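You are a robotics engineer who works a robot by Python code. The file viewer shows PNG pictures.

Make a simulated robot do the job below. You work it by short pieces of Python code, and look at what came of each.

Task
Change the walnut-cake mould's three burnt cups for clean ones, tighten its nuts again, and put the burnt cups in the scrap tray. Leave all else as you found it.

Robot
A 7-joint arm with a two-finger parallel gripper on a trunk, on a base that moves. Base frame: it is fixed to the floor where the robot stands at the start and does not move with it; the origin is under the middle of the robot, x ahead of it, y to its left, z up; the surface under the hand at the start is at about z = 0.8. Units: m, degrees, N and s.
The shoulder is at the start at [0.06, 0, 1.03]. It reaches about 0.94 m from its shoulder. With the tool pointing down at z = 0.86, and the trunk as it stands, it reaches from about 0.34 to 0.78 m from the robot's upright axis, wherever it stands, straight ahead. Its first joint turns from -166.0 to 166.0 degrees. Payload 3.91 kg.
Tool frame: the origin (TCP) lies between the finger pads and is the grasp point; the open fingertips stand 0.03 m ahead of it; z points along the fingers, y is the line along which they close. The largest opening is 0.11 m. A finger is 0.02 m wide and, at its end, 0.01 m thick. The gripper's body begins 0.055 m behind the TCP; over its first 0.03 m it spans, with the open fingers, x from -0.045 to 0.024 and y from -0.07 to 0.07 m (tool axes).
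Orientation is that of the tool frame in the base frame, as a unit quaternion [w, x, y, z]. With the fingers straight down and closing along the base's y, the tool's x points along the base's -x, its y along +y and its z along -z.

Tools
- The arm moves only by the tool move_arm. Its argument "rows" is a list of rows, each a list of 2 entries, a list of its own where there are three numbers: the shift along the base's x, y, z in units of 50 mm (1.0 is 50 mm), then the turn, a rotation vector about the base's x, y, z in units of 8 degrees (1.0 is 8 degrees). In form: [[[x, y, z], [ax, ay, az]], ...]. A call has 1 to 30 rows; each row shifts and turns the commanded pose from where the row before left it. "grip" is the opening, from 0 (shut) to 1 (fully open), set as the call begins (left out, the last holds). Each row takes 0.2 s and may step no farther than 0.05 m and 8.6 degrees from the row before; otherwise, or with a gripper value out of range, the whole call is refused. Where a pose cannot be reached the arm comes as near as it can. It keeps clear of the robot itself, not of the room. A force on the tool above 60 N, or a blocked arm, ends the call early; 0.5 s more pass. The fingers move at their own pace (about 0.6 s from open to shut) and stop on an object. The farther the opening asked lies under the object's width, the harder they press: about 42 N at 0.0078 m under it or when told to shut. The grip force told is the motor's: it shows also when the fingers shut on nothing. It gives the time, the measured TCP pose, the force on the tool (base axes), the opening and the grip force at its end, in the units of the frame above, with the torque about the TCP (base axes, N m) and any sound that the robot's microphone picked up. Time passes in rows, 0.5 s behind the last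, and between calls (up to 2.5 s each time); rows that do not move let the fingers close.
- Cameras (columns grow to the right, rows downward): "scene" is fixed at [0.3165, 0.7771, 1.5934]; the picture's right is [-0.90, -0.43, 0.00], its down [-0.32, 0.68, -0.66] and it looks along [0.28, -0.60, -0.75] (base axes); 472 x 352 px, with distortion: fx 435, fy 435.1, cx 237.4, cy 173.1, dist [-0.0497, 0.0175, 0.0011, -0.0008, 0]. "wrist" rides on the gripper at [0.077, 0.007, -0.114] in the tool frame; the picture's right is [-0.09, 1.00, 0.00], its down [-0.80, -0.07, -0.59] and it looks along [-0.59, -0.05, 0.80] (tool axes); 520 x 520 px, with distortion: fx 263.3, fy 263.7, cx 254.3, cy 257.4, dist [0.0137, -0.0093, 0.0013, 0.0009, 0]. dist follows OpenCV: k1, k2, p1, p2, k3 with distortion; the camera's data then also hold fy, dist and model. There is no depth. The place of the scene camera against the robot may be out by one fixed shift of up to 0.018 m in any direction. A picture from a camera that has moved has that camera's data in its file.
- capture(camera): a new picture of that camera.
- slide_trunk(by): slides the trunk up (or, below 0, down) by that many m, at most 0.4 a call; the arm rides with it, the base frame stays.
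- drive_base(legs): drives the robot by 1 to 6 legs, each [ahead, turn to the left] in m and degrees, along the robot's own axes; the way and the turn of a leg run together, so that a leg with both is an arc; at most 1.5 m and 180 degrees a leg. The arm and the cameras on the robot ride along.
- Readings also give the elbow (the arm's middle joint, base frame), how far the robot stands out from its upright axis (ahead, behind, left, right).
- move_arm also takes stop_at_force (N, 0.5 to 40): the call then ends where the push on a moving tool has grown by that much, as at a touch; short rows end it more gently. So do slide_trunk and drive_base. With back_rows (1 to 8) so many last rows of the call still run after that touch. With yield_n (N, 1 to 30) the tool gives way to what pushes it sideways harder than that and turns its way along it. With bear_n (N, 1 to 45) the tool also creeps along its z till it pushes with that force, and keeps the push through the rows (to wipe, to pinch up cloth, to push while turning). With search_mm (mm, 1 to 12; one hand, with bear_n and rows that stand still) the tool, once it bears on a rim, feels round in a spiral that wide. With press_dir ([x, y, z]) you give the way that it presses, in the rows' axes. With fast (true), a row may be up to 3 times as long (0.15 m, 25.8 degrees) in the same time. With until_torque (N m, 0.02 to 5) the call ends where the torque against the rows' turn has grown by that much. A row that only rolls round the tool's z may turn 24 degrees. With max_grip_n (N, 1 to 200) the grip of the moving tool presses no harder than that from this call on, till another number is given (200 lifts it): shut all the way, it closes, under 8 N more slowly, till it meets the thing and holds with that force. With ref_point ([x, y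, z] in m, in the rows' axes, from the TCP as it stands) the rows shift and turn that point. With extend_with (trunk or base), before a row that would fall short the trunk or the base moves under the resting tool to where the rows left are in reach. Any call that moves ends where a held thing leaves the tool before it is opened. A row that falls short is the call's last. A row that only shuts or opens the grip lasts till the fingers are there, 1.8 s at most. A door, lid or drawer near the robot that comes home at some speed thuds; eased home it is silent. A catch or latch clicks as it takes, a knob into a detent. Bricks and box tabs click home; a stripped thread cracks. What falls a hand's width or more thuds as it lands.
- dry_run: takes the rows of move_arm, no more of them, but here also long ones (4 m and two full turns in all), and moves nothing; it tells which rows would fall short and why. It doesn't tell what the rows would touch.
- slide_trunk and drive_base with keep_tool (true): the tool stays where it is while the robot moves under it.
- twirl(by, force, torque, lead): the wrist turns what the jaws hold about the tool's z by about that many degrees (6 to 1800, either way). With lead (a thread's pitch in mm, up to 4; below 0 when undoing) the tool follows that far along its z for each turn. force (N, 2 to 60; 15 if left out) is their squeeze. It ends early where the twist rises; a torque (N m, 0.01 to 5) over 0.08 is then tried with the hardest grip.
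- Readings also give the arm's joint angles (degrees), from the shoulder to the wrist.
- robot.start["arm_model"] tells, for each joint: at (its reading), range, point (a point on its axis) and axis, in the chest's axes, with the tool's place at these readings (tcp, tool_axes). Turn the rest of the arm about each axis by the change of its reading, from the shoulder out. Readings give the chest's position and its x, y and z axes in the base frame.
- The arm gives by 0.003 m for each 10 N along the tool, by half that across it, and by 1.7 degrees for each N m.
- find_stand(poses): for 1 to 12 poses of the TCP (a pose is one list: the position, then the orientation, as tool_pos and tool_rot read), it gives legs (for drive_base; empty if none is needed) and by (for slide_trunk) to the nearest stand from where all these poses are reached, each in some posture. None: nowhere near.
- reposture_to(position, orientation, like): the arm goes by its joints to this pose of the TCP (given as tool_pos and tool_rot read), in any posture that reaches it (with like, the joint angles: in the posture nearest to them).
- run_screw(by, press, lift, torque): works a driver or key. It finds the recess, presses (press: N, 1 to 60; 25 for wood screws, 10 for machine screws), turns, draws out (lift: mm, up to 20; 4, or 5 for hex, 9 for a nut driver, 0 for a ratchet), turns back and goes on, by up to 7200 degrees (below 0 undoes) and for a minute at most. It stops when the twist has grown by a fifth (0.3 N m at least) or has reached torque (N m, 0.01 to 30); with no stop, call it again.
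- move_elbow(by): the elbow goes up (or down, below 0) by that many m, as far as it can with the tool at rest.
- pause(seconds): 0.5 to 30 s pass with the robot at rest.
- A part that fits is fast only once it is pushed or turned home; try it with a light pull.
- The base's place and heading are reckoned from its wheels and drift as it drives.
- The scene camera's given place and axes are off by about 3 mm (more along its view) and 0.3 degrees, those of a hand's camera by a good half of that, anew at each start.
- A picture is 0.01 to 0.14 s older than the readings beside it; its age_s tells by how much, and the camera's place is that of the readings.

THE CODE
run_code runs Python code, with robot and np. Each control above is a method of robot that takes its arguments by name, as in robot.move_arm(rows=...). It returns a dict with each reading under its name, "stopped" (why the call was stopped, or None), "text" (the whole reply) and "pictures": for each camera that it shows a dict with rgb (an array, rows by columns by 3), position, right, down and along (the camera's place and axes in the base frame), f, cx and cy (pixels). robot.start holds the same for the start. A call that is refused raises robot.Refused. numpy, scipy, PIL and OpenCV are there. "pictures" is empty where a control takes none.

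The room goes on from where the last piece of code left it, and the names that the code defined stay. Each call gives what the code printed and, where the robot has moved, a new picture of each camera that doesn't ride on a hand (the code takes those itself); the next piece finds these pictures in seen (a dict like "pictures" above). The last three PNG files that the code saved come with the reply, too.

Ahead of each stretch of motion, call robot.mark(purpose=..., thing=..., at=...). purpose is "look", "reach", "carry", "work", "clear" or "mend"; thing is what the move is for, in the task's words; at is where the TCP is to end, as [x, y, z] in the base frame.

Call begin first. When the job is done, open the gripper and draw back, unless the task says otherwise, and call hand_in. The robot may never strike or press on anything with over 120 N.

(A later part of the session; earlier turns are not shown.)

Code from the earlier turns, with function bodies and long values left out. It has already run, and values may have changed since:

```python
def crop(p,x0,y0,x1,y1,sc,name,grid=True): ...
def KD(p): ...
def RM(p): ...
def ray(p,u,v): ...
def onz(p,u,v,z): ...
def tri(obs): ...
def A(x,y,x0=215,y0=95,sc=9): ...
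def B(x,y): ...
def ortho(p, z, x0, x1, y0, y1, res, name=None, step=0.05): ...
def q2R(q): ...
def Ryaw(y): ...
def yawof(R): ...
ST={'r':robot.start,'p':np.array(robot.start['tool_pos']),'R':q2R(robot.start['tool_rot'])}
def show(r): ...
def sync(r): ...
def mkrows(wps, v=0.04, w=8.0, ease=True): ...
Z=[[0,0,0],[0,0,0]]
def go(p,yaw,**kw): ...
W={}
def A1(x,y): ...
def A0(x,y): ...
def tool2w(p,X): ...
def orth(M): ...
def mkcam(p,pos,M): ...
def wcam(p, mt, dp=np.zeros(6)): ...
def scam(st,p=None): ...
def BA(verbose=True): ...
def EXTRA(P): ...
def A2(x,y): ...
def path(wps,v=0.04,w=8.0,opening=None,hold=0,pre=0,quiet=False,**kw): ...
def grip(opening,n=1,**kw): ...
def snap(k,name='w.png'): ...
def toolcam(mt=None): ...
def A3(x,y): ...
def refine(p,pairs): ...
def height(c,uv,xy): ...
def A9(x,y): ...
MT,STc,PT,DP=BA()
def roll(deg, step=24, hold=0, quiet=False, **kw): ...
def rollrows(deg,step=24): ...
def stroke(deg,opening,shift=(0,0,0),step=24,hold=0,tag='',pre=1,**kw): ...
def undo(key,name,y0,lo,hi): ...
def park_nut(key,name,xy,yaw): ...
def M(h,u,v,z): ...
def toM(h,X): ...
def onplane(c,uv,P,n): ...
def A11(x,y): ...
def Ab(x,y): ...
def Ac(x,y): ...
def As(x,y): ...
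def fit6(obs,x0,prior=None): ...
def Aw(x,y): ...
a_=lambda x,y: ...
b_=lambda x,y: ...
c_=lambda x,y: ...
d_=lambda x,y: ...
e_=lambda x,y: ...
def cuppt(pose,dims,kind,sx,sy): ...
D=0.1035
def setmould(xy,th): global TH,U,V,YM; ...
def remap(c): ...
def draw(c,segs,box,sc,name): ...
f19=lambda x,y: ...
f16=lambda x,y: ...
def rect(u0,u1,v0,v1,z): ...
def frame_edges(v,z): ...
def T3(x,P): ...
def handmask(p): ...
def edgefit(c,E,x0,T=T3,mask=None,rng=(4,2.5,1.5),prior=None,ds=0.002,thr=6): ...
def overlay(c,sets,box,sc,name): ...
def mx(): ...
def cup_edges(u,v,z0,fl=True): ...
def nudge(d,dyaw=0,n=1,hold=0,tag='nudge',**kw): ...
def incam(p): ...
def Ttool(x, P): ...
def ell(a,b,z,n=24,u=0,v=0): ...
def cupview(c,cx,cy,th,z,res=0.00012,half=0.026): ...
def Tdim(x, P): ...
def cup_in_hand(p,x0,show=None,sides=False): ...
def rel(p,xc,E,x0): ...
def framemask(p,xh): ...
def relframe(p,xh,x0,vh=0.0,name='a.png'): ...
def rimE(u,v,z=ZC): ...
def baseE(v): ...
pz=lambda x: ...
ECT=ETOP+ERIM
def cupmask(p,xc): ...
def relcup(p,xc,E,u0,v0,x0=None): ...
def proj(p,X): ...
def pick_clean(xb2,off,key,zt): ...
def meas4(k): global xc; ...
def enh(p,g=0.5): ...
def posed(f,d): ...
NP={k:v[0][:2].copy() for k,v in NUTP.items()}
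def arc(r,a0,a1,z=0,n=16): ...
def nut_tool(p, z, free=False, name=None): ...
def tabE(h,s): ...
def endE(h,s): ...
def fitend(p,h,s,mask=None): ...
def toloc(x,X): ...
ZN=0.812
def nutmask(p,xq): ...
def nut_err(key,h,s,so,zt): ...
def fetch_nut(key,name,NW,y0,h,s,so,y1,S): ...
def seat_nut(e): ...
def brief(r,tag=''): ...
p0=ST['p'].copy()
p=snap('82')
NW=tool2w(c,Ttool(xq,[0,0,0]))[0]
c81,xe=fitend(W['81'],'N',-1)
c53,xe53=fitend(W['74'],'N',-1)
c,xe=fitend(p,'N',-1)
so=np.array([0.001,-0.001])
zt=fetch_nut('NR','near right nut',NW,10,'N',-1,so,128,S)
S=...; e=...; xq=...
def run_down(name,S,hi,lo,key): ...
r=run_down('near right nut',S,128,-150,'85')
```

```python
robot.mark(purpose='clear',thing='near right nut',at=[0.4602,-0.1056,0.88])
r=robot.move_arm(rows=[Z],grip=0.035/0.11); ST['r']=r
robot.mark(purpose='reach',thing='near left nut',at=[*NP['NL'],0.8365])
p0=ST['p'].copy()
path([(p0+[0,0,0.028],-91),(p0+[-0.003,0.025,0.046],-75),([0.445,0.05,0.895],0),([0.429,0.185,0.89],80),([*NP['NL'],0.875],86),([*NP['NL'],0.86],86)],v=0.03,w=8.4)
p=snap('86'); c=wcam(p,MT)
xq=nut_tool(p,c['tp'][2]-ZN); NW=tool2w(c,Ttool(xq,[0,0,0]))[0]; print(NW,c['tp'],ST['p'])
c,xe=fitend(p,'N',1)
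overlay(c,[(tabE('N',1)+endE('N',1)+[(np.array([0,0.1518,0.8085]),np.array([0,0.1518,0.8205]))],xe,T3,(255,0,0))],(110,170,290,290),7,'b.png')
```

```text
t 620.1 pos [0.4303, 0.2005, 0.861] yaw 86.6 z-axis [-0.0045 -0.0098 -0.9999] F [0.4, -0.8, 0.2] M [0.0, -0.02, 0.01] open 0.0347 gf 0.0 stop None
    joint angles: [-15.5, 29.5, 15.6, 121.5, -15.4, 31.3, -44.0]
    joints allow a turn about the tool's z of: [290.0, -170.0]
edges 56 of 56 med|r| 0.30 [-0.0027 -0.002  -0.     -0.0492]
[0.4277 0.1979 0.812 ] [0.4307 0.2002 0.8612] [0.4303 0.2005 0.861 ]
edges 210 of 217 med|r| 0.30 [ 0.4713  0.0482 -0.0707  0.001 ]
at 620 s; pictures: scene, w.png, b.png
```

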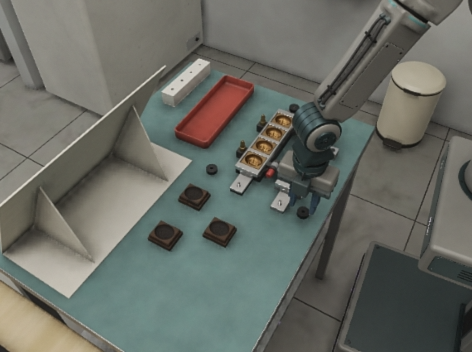

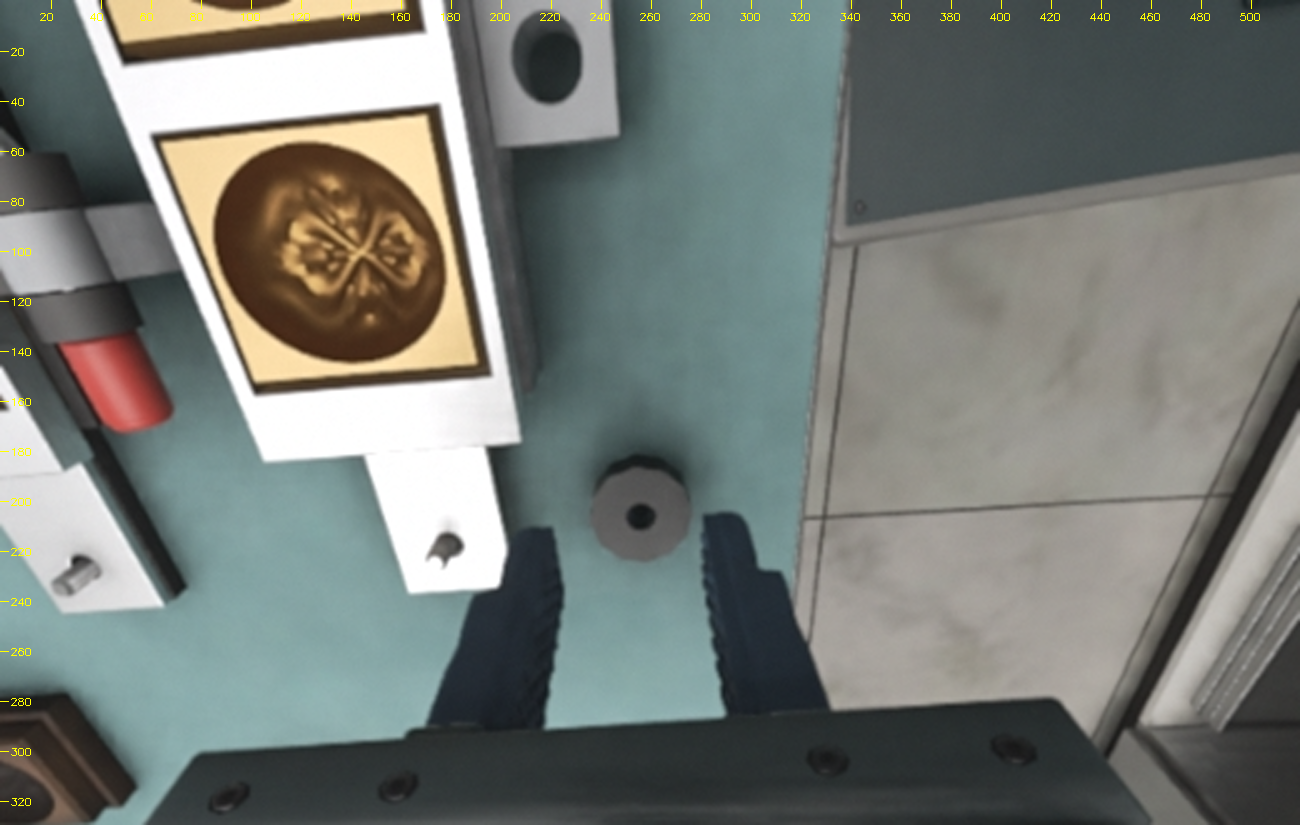

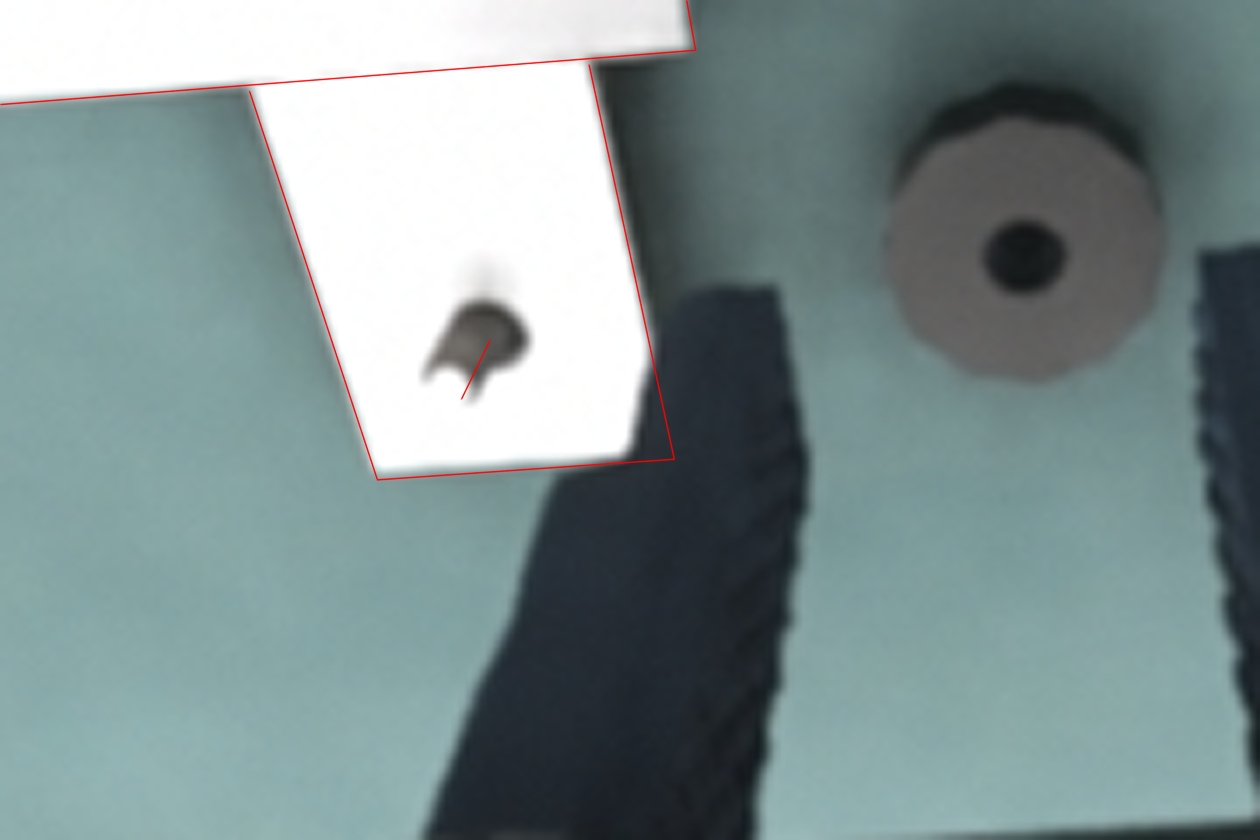

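```python
so=toloc(xe,onz(c,*A(447,392,110,170,7),0.8205+xe[3]))-[0,0.1518]; print(so)
cF,xeF=fitend(p,'F',1); soF=toloc(xeF,onz(cF,*Aw(62,586),0.8205+xeF[3]))-[D,0.1518]; print('far',soF)
S=T3(xe[:3],[so[0],0.1518+so[1],0.8205])[0]; print(S,M('N',0.1518,0,0))
ST['p']=ST['p']+0.3*(np.r_[NP['NL'],0.86]-ST['p'])
zt=fetch_nut('NL','near left nut',NW,86,'N',1,so,190,S)
e,xq,S=nut_err('87','N',1,so,zt)
if np.linalg.norm(e[:2])<0.003:
    r=seat_nut(e); e,xq,S=nut_err('88','N',1,so,zt)
```

```text
[ 0.0011 -0.0008]
edges 60 of 60 med|r| 0.32 [ 0.4742  0.0454 -0.0634  0.0003]
far [-0.0021 -0.0003]
[0.4831 0.1987 0.8205] [0.4831 0.1988 0.    ]
down t 621.6 [0.4274, 0.1963, 0.8365] yaw 85.9 F [-0.1, -0.7, 0.3] M [-0.03, 0.04, -0.01] op 0.0347 gf 0.0  
t 622.8 pos [0.4247, 0.1966, 0.8372] yaw 85.9 z-axis [ 0.0028 -0.0001 -1.    ] F [0.0, 0.2, -0.5] M [-0.01, 0.06, -0.02] open 0.027 gf 25.0 stop None
    mean force: [0.15, -0.2, 0.43]
    joint angles: [-16.2, 31.9, 14.2, 123.1, -16.6, 26.6, -42.7]
    joints allow a turn about the tool's z of: [290.0, -170.0]
edges 54 of 56 med|r| 0.27 [ 0.      0.0005 -0.     -0.0247]
zt 0.024696495138039842
hover t 626.4 [0.4821, 0.1985, 0.8615] yaw -170.5 F [0.3, 0.1, -0.7] M [0.03, 0.0, 0.04] op 0.027 gf 25.4  
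edges 53 of 56 med|r| 0.27 [-0.0001  0.0005  0.     -0.0247]
edges 159 of 160 med|r| 0.20 [ 0.47    0.0474 -0.0789 -0.    ]
  nut bottom - stud tip [-0.0004 -0.      0.0042] tool [0.4832 0.1981 0.8614]
seat t 628.0 [0.4833, 0.1994, 0.8522] yaw -170.4 F [-0.1, -0.3, -2.4] M [-0.03, -0.02, -0.03] op 0.027 gf 25.4 stopped in row 6: the force on the tool changed by as much a 
edges 54 of 56 med|r| 0.36 [ 0.      0.0003  0.     -0.0247]
edges 145 of 145 med|r| 0.19 [ 0.4698  0.0476 -0.0776  0.0001]
  nut bottom - stud tip [ 0.0006  0.0003 -0.0044] tool [0.4838 0.1984 0.8529]
at 628 s; pictures: scene, a.png
```

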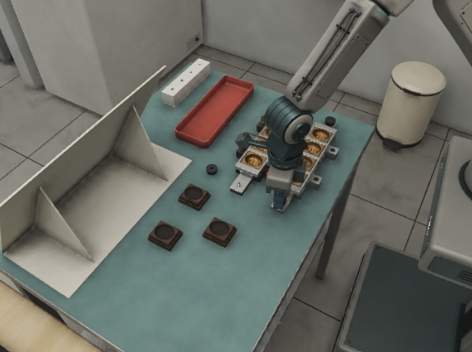

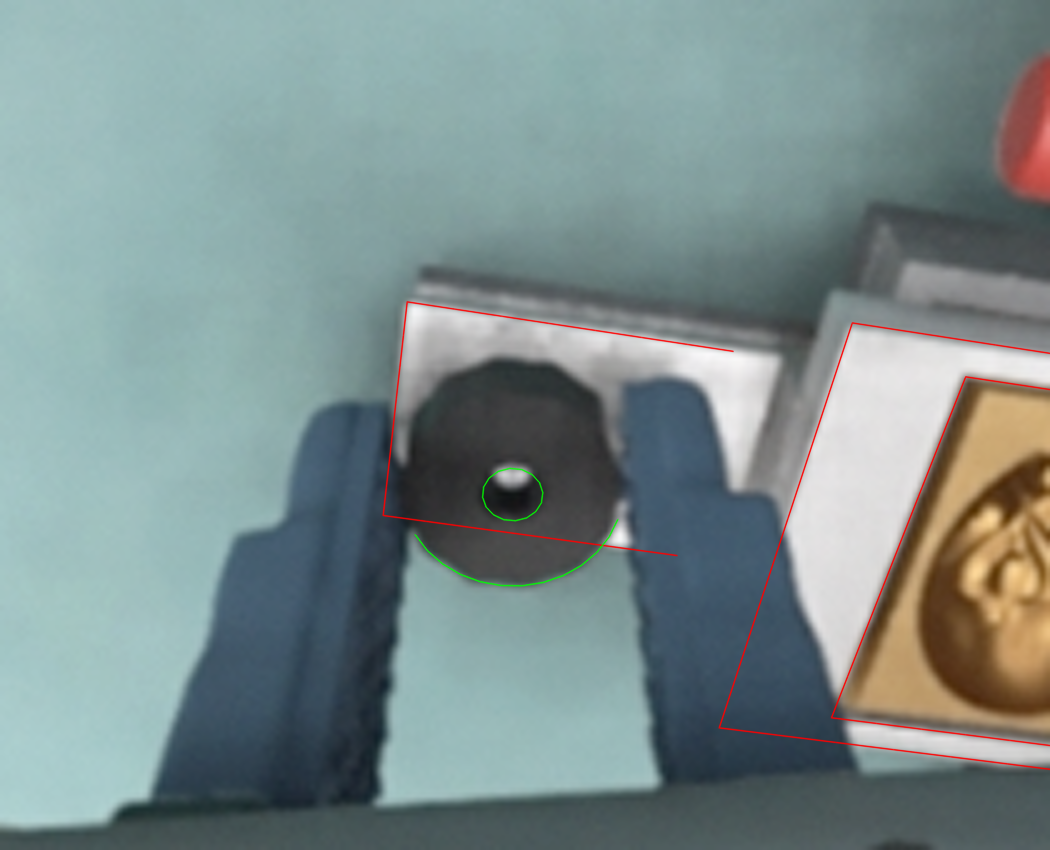

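```python
r=run_down('near left nut',S,190,-140,'89')
```

```text
turn t 631.3 [0.4842, 0.1986, 0.8521] yaw -140.4 F [0.7, 3.3, -4.0] M [0.04, -0.03, 0.01] op 0.027 gf 25.7  
back t 636.0 [0.4828, 0.1986, 0.8501] yaw -170.0 F [-0.4, -0.2, 0.6] M [-0.03, -0.02, 0.01] op 0.0341 gf 0.0  
turn t 640.3 [0.4838, 0.1986, 0.8506] yaw -140.0 F [0.4, -1.5, -1.6] M [-0.08, 0.0, 0.0] op 0.0256 gf 16.7  
back t 645.0 [0.4833, 0.1983, 0.8505] yaw -170.4 F [0.5, -1.0, 0.2] M [0.0, 0.02, 0.03] op 0.0341 gf 0.0  
turn t 649.1 [0.4825, 0.1987, 0.8493] yaw -140.7 F [0.1, 3.0, 0.9] M [0.1, -0.08, 0.0] op 0.0254 gf 14.2  
back t 653.0 [0.4832, 0.1989, 0.8482] yaw -170.1 F [0.2, -0.1, -0.2] M [0.01, 0.0, -0.02] op 0.0345 gf 0.1  
turn t 657.0 [0.483, 0.1994, 0.8487] yaw -140.4 F [-1.0, -0.5, 0.5] M [0.13, 0.03, 0.05] op 0.0256 gf 15.1  
back t 660.9 [0.4839, 0.1974, 0.8469] yaw -169.9 F [0.0, 0.6, 1.2] M [-0.06, 0.0, -0.02] op 0.0345 gf 0.0  
turn t 666.3 [0.4825, 0.1988, 0.8476] yaw 2.6 F [-0.4, -0.5, -0.3] M [0.02, 0.01, -0.1] op 0.0255 gf 19.4 stopped in row 17: the torque grew by the amount asked; the  
first rise at 1507.364861372927
snug t 673.2 [0.4826, 0.1999, 0.8469] yaw -105.0 F [-0.3, 1.6, 0.6] M [0.04, 0.04, -0.1] op 0.0249 gf 40.5 stopped in row 21: the torque grew by the amount asked; the  
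snug turned 107.5888502322169
at 673 s; pictures: scene, b.png
```

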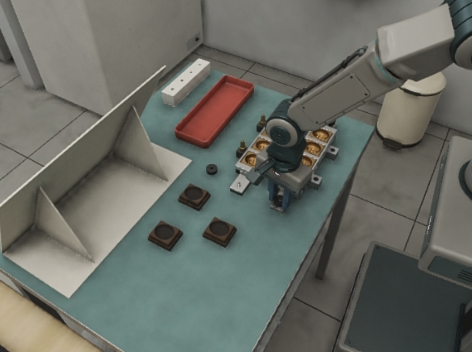

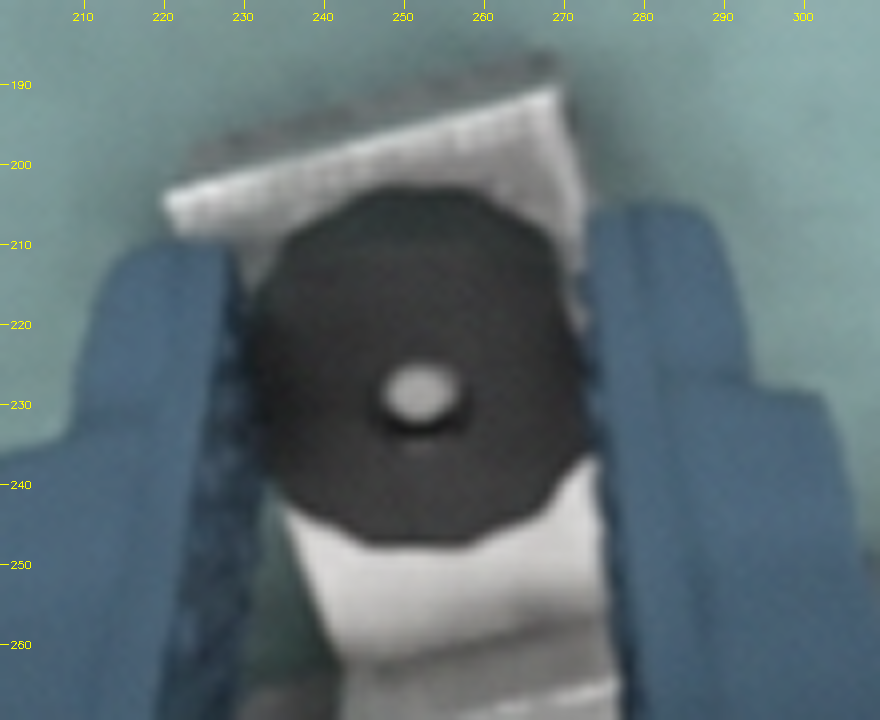

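```python
robot.mark(purpose='clear',thing='near left nut',at=[0.4826,0.1999,0.88])
r=robot.move_arm(rows=[Z],grip=0.035/0.11); ST['r']=r
robot.mark(purpose='reach',thing='far left nut',at=[*NP['FL'],0.8365])
p0=ST['p'].copy()
path([(p0+[0,0,0.028],-105),(p0+[0.015,0,0.044],-88),([0.575,0.19,0.893],-10),([0.66,0.173,0.888],72),([*NP['FL'],0.875],82),([*NP['FL'],0.86],82)],v=0.03,w=8.4)
p=snap('90'); c=wcam(p,MT)
xq=nut_tool(p,c['tp'][2]-ZN); NW=tool2w(c,Ttool(xq,[0,0,0]))[0]; print(NW,c['tp'],ST['p'])
c,xe=fitend(p,'F',1)
overlay(c,[(tabE('F',1)+endE('F',1)+[(np.array([D,0.1518,0.8085]),np.array([D,0.1518,0.8205]))],xe,T3,(255,0,0))],(280,170,460,290),7,'b.png')
```

```text
t 679.2 pos [0.6691, 0.1708, 0.8595] yaw 82.5 z-axis [-0.0017 -0.0041 -1.    ] F [0.1, -0.3, 0.4] M [0.02, -0.01, -0.01] open 0.035 gf 0.2 stop None
    joint angles: [-10.7, 53.0, 8.9, 72.4, -8.9, 55.5, -61.2]
    joints allow a turn about the tool's z of: [270.0, -130.0]
edges 55 of 56 med|r| 0.29 [-0.0006 -0.0011  0.     -0.0479]
[0.6681 0.169  0.812 ] [0.6691 0.1703 0.8599] [0.6687 0.1712 0.8598]
edges 232 of 236 med|r| 0.32 [ 0.4723  0.0469 -0.0798 -0.0001]
at 679 s; pictures: scene, w.png, b.png
```

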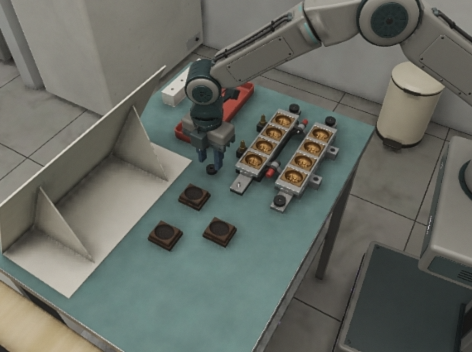

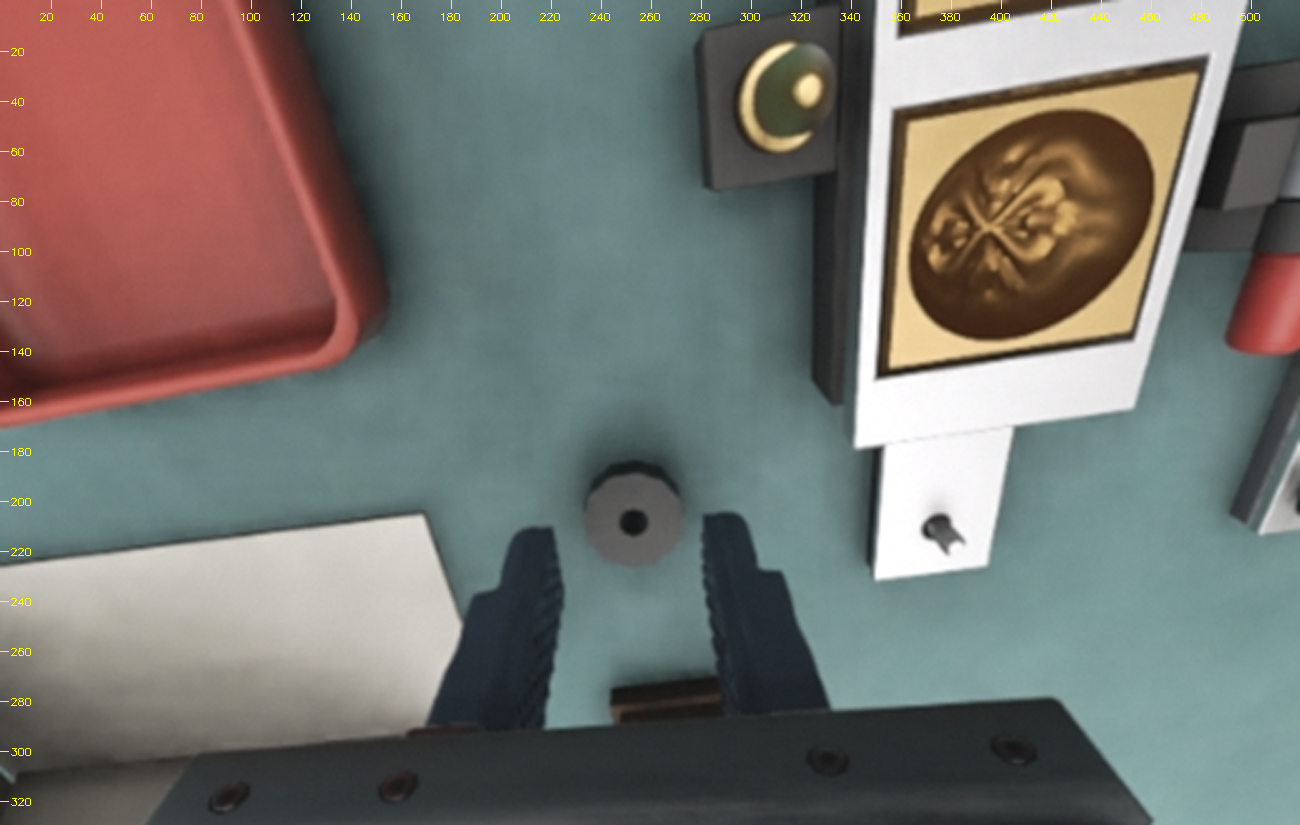

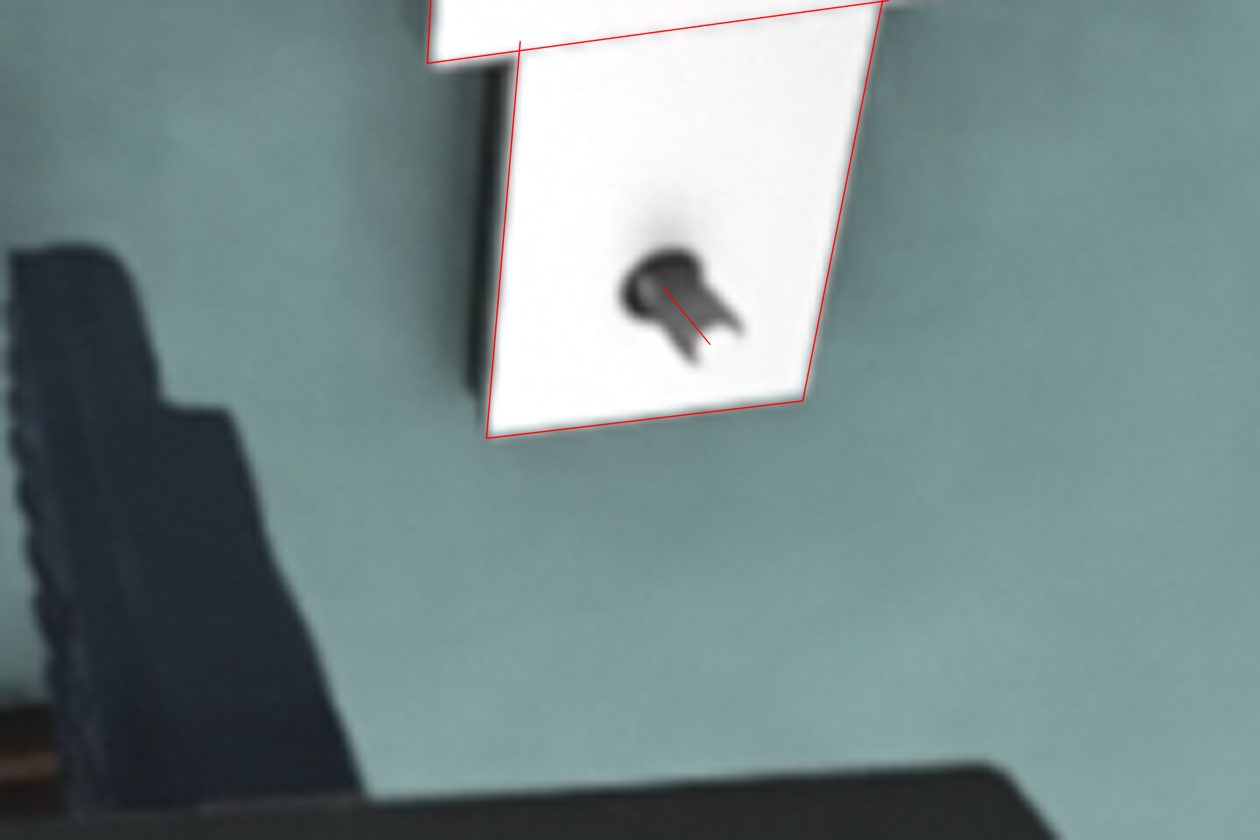

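```python
so=toloc(xe,onz(c,*A(720,348,280,170,7),0.8205+xe[3]))-[D,0.1518]; print(so)
S=T3(xe[:3],[D+so[0],0.1518+so[1],0.8205])[0]; print(S,M('F',0.1518,0,0))
zt=fetch_nut('FL','far left nut',NW,82,'F',1,so,187,S)
e,xq,S=nut_err('91','F',1,so,zt)
if np.linalg.norm(e[:2])<0.003:
    r=seat_nut(e); e,xq,S=nut_err('92','F',1,so,zt)
```

```text
[-0.001   0.0006]
[0.5866 0.1907 0.8205] [0.5863 0.1914 0.    ]
down t 680.5 [0.6672, 0.1688, 0.8359] yaw 82.3 F [-0.1, 0.0, 0.5] M [-0.02, 0.02, -0.03] op 0.035 gf 0.1  
t 681.3 pos [0.6672, 0.169, 0.836] yaw 82.3 z-axis [-0.0032 -0.0055 -1.    ] F [-0.2, 0.6, -0.7] M [0.0, -0.01, 0.0] open 0.0253 gf 20.3 stop None
    mean force: [-0.09, 0.27, 0.05]
    joint angles: [-10.7, 54.9, 8.7, 73.0, -9.2, 53.2, -61.1]
    joints allow a turn about the tool's z of: [270.0, -130.0]
edges 53 of 56 med|r| 0.29 [ 0.0001  0.0008 -0.     -0.0242]
zt 0.024151103291298215
hover t 685.0 [0.5882, 0.1897, 0.8609] yaw -172.9 F [-0.2, -0.1, 0.0] M [-0.02, -0.01, 0.02] op 0.0253 gf 20.5  
edges 56 of 56 med|r| 0.42 [ 0.0001  0.0007  0.     -0.0242]
edges 170 of 170 med|r| 0.19 [ 0.4721  0.0473 -0.0806 -0.0003]
  nut bottom - stud tip [ 0.0006 -0.0013  0.0043] tool [0.5879 0.1896 0.8606]
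seat t 686.7 [0.5867, 0.1912, 0.8526] yaw -173.0 F [-0.5, -0.1, 0.5] M [0.01, -0.05, 0.02] op 0.0253 gf 20.7 stopped in row 6: the force on the tool changed by as much a 
edges 54 of 56 med|r| 0.30 [ 0.0001  0.0006  0.     -0.0242]
edges 169 of 169 med|r| 0.19 [ 0.4716  0.0474 -0.0807  0.    ]
  nut bottom - stud tip [ 0.0013  0.0001 -0.0043] tool [0.5879 0.1912 0.8524]
at 687 s; pictures: scene, a.png
```

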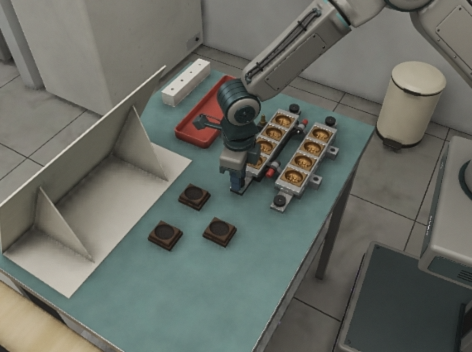

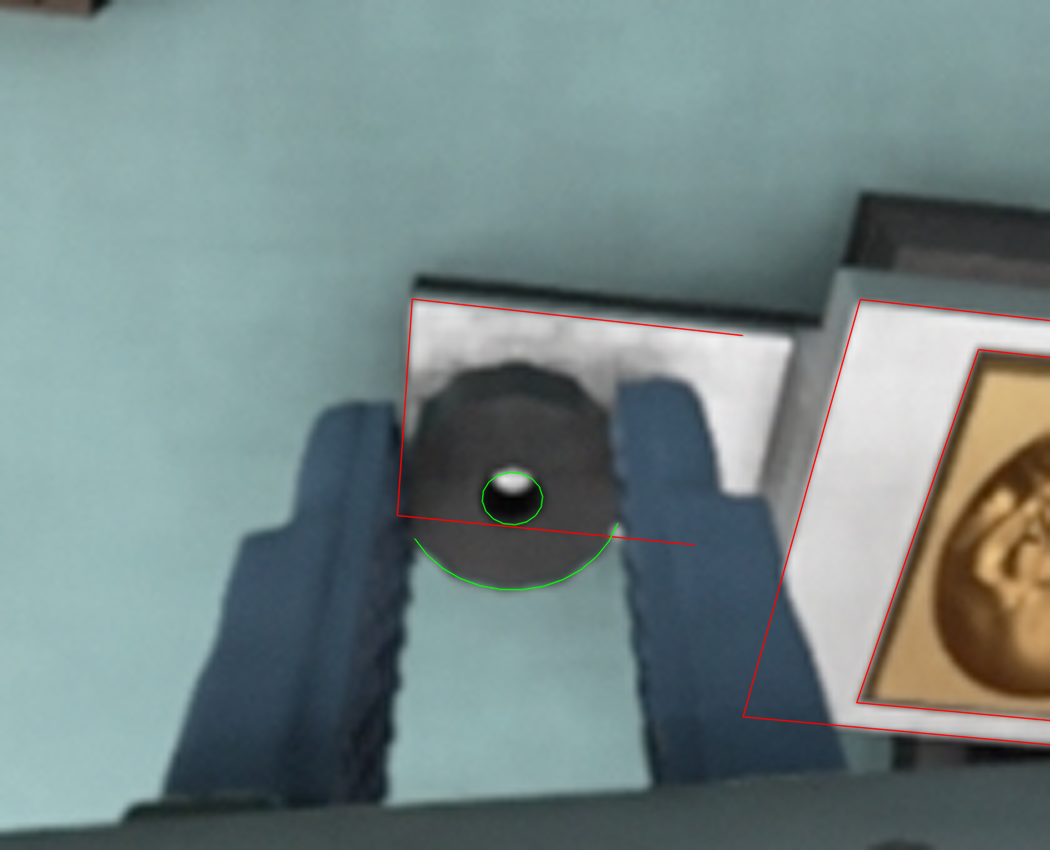

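```python
import inspect
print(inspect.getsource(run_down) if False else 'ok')
print(S, ST['p'])
r=run_down('far left nut',S,187,-143,'93')
```

```text
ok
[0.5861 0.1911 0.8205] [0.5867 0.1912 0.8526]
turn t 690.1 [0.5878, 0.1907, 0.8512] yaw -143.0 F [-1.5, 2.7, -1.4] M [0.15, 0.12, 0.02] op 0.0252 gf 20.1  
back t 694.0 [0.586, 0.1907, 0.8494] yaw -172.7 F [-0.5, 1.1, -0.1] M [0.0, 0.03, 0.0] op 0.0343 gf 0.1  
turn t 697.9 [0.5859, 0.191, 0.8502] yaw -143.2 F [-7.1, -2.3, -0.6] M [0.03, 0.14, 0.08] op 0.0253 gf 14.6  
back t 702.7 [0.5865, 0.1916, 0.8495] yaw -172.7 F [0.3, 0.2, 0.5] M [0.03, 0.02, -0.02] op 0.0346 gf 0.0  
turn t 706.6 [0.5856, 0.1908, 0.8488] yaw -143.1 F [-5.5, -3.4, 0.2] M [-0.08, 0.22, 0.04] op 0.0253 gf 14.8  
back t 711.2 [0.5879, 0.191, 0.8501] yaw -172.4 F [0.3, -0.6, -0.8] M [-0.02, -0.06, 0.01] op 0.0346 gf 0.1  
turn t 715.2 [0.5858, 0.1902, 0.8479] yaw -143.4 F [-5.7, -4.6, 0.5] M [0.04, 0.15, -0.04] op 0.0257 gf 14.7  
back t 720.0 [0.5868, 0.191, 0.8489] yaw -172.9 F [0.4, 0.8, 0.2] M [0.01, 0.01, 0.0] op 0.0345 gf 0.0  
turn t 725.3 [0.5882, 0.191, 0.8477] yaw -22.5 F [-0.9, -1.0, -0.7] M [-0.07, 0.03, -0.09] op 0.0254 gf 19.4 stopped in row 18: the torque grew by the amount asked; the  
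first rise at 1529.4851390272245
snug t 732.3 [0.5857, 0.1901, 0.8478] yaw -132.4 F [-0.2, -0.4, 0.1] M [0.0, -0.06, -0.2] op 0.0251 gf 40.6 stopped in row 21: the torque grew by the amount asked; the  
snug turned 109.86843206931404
at 732 s; pictures: scene, b.png
```

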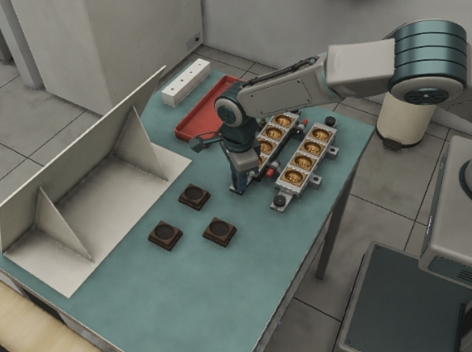

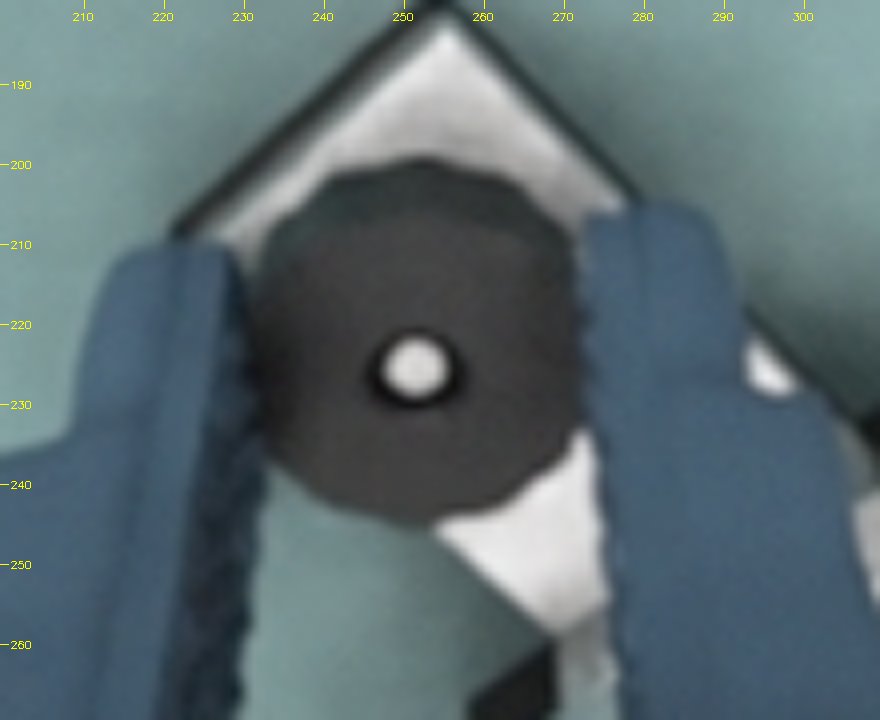

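```python
cs=scam(STc,seen['scene'])
ortho(cs,0.8165,0.50,0.76,0.20,0.46,0.0003,'a.png')
c0=scam(STc,robot.start['pictures']['scene'])
ortho(c0,0.825,0.62,0.92,-0.22,0.18,0.0004,'b.png')
ortho(cs,0.825,0.62,0.92,-0.22,0.18,0.0004,'c.png')
```

```text
at 732 s; pictures: a.png, b.png, c.png
```

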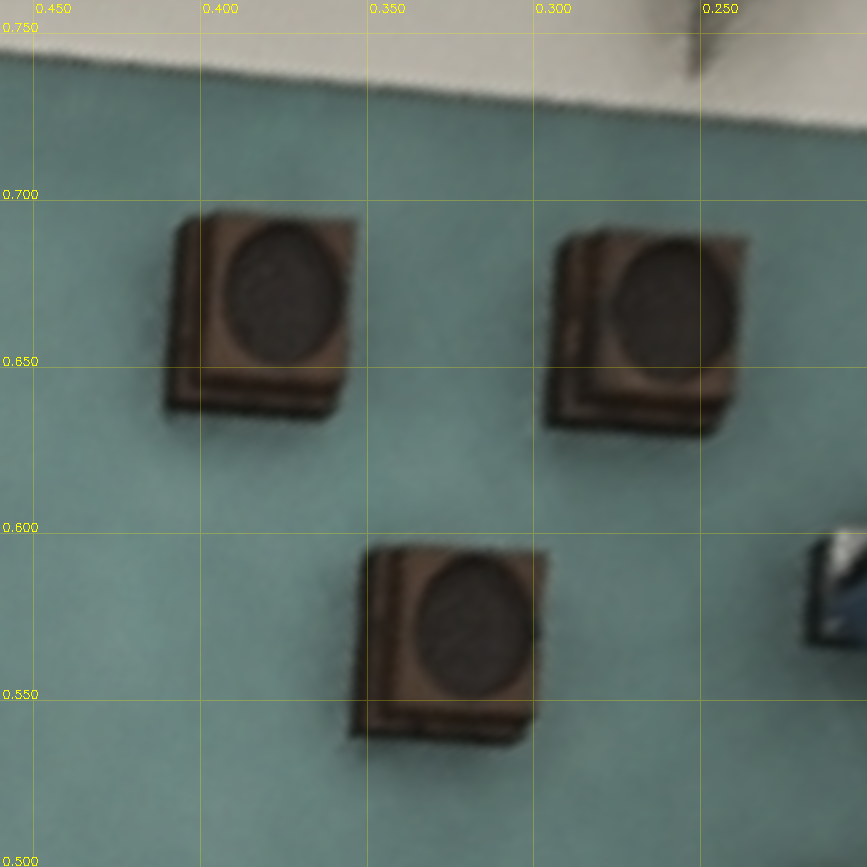

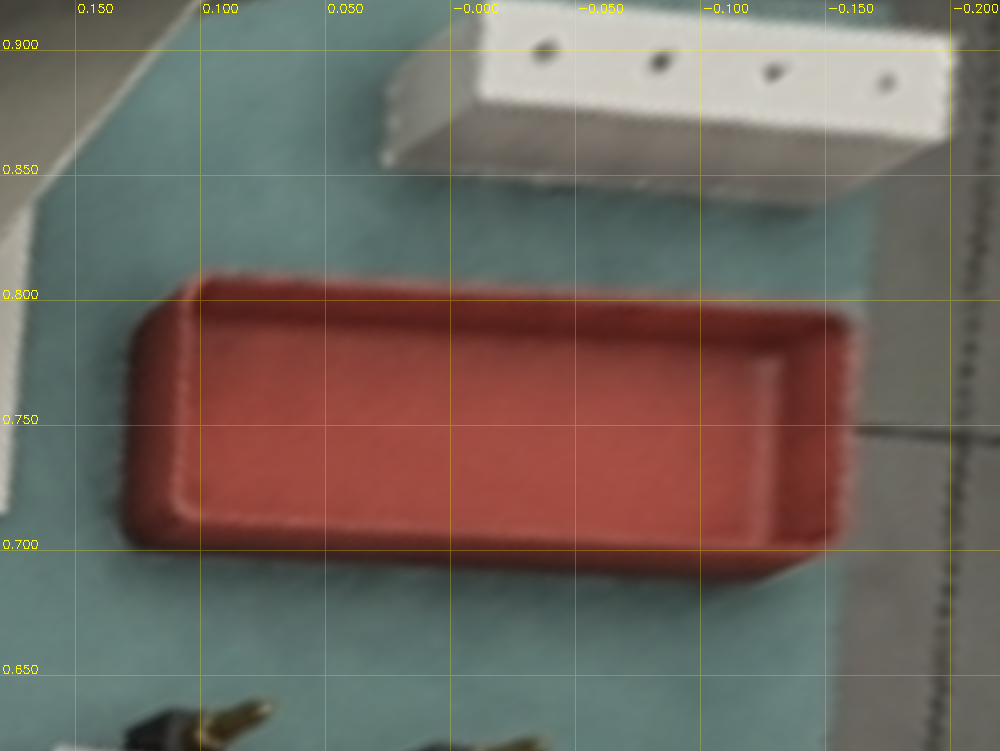

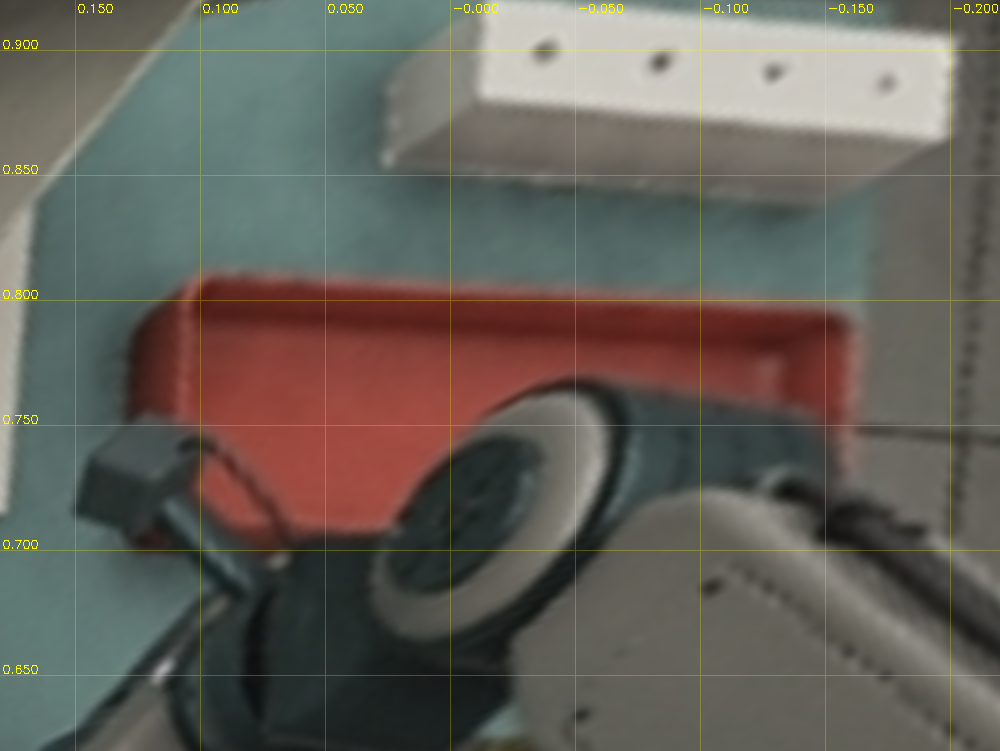

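```python
CB={1:np.array([0.6700,0.3785]),2:np.array([0.6655,0.2612]),3:np.array([0.5707,0.3208])}
p=ST['p'].copy()
robot.mark(purpose='clear',thing='far left nut',at=[float(p[0]),float(p[1]),0.885])
r=robot.move_arm(rows=[Z],grip=0.035/0.11); sync(r); brief(r,'open')
p=ST['p'].copy()
r=path([([p[0],p[1],0.885],-132.4)],v=0.02)
snap('94','a.png')
robot.mark(purpose='reach',thing='burnt cup',at=[*map(float,CB[2]),0.8442])
r=path([([0.625,0.225,0.897],-68),([*CB[2],0.878],-4.1)],v=0.03,w=8.4,opening=0.058)
snap('95','b.png')
print(ST['r']['text'])
```

```text
open t 732.8 [0.5858, 0.1903, 0.8477] yaw -131.9 F [-0.03, -0.07, -0.02] M [-0.01, -0.01, -0.01] op 0.0348 gf 0.1  
t 733.9 pos [0.5876, 0.1901, 0.8851] yaw -132.4 z-axis [-0.0018 -0.0008 -1.    ] F [-0.6, -0.7, -0.4] M [0.02, 0.05, -0.01] open 0.0348 gf 0.0 stop None
    joint angles: [-48.3, 48.1, -43.3, 91.8, 38.1, 55.7, 124.6]
    joints allow a turn about the tool's z of: [60.0, -360.0]
t 737.7 pos [0.6656, 0.2602, 0.877] yaw -3.8 z-axis [-0.0001 -0.002  -1.    ] F [0.7, 0.5, -0.5] M [-0.02, 0.0, 0.03] open 0.0578 gf 0.0 stop None
    joint angles: [-30.3, 56.0, -14.1, 63.1, 13.0, 62.4, 19.9]
    joints allow a turn about the tool's z of: [170.0, -220.0]
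clock: 737.7
tool_pos: [0.6656, 0.2602, 0.877]
tool_rot: [0.0, 0.033, 0.999, -0.001]
contact_force: [0.7, 0.5, -0.5]
moment: [-0.02, 0.0, 0.03]
opening: 0.0578
gripper_force: 0.0
joint angles: [-30.3, 56.0, -14.1, 63.1, 13.0, 62.4, 19.9]
elbow: [0.3533, 0.1604, 1.2137]
joints allow a turn about the tool's z of: [170.0, -220.0]
trunk travel left (down, up): [-0.475, 0.135]
robot x, y, heading: [0.0004, -0.0015, 0.1]
stands out: [0.717, 0.25, 0.318, 0.258]
chest position: [-0.0003, 0.0003, 1.0302]
chest axes: [[1.0, 0.0, 0.0], [0.0, 1.0, -0.0001], [0.0, 0.0001, 1.0]]
at 738 s; pictures: scene, a.png, b.png
```

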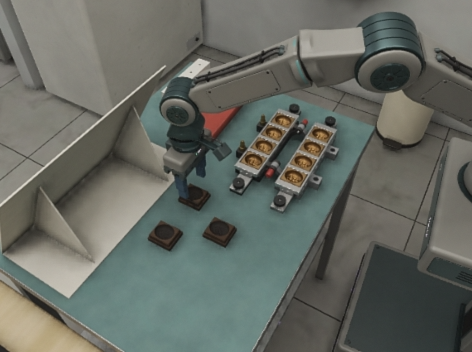

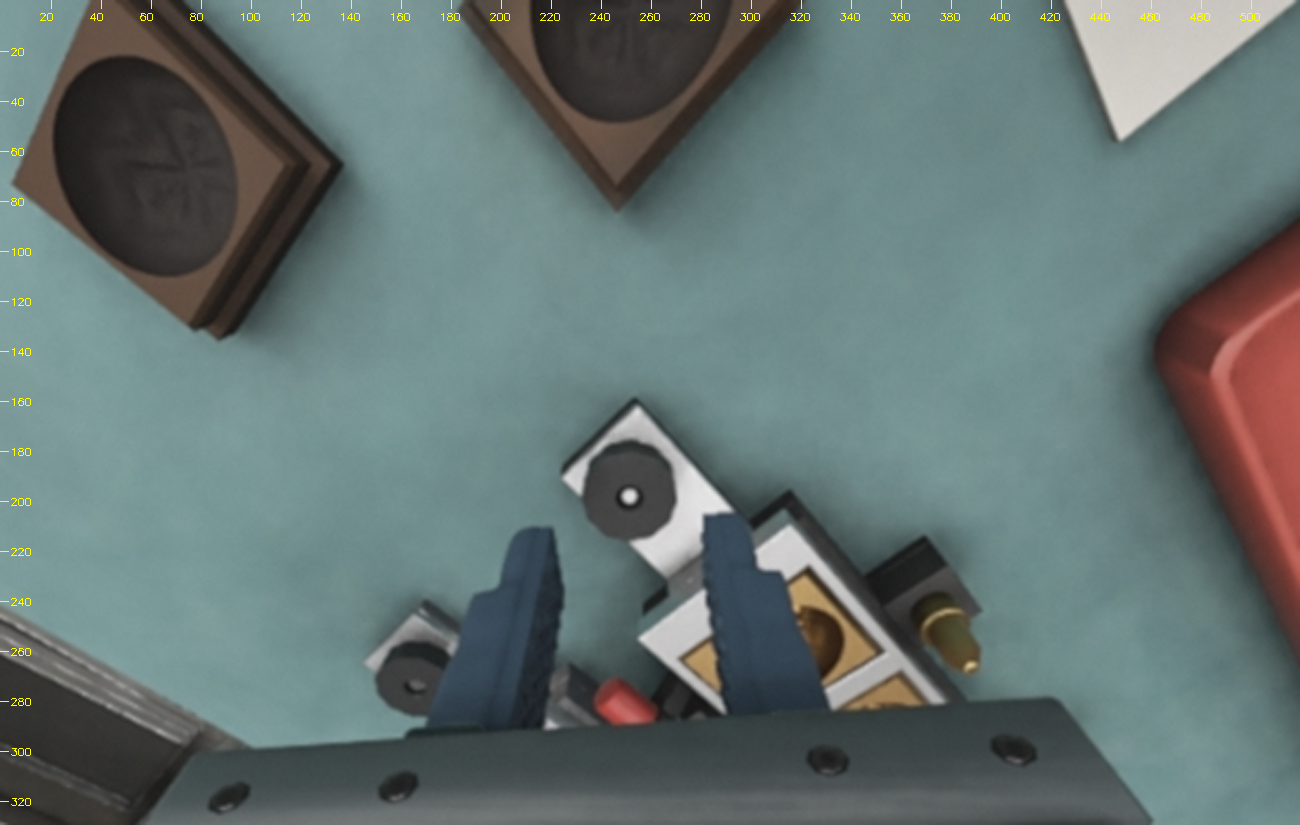

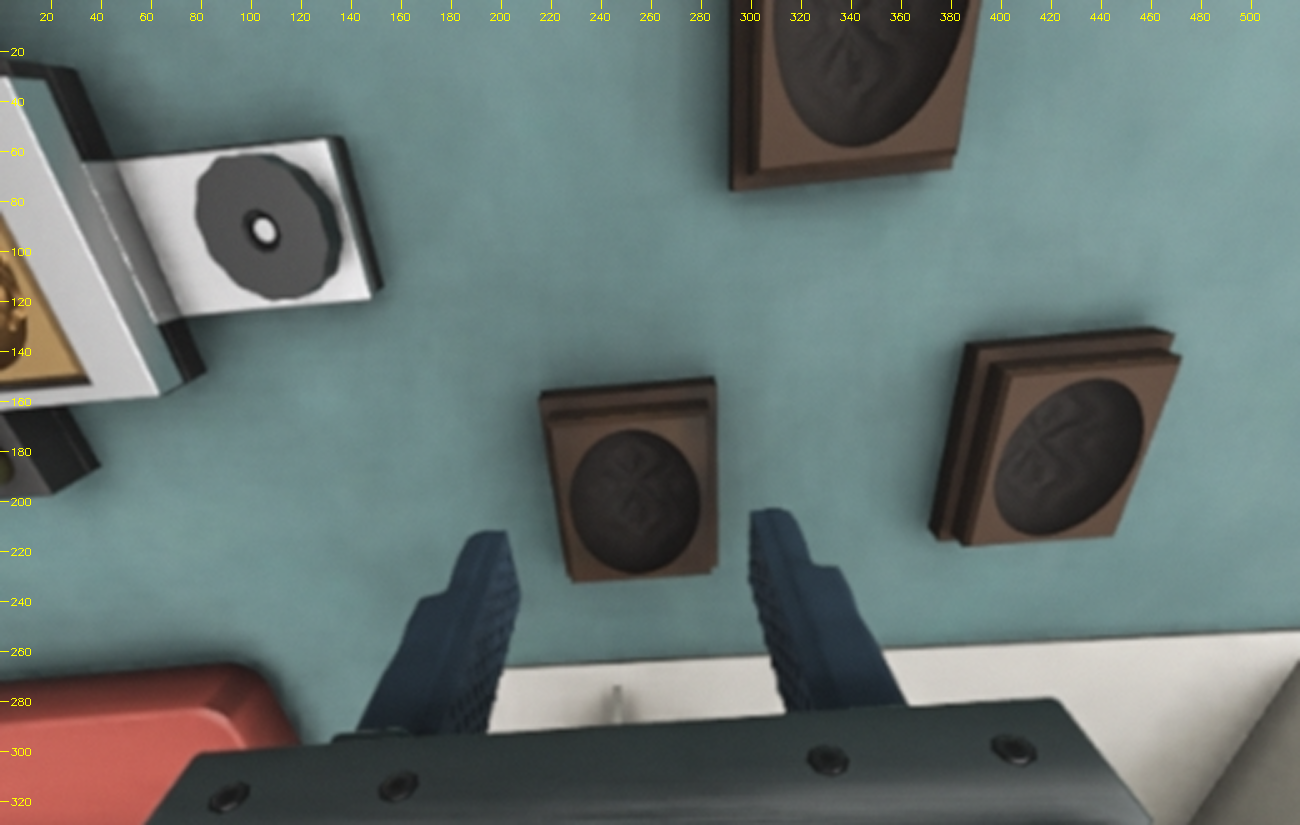

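```python
p=W['95']; c=wcam(p,MT)
fits={}
for k in (2,1):
    try:
        out=edgefit(c,ECT,[*CB[k],-4.1 if False else np.radians(-4.1),0.8165],mask=handmask(p),thr=3)
        print(k,out if not isinstance(out,tuple) else [o if np.size(o)<10 else np.shape(o) for o in out])
    except Exception as e: print(k,e)
ortho(c,0.8165,0.53,0.73,0.21,0.43,0.00025,'a.png',step=0.01)
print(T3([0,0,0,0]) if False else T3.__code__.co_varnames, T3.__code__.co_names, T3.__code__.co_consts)
print(type(ECT), ECT[:2] if isinstance(ECT,list) else np.shape(ECT))
```

```text
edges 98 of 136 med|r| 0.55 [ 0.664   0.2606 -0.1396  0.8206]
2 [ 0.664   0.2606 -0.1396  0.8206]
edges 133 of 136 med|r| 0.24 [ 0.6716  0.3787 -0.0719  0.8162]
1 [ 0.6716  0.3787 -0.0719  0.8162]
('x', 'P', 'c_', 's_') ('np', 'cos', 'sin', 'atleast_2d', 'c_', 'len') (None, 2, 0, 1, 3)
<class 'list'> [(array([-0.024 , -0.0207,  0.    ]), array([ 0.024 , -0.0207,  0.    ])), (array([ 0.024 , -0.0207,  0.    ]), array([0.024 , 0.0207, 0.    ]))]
at 738 s; pictures: a.png
```

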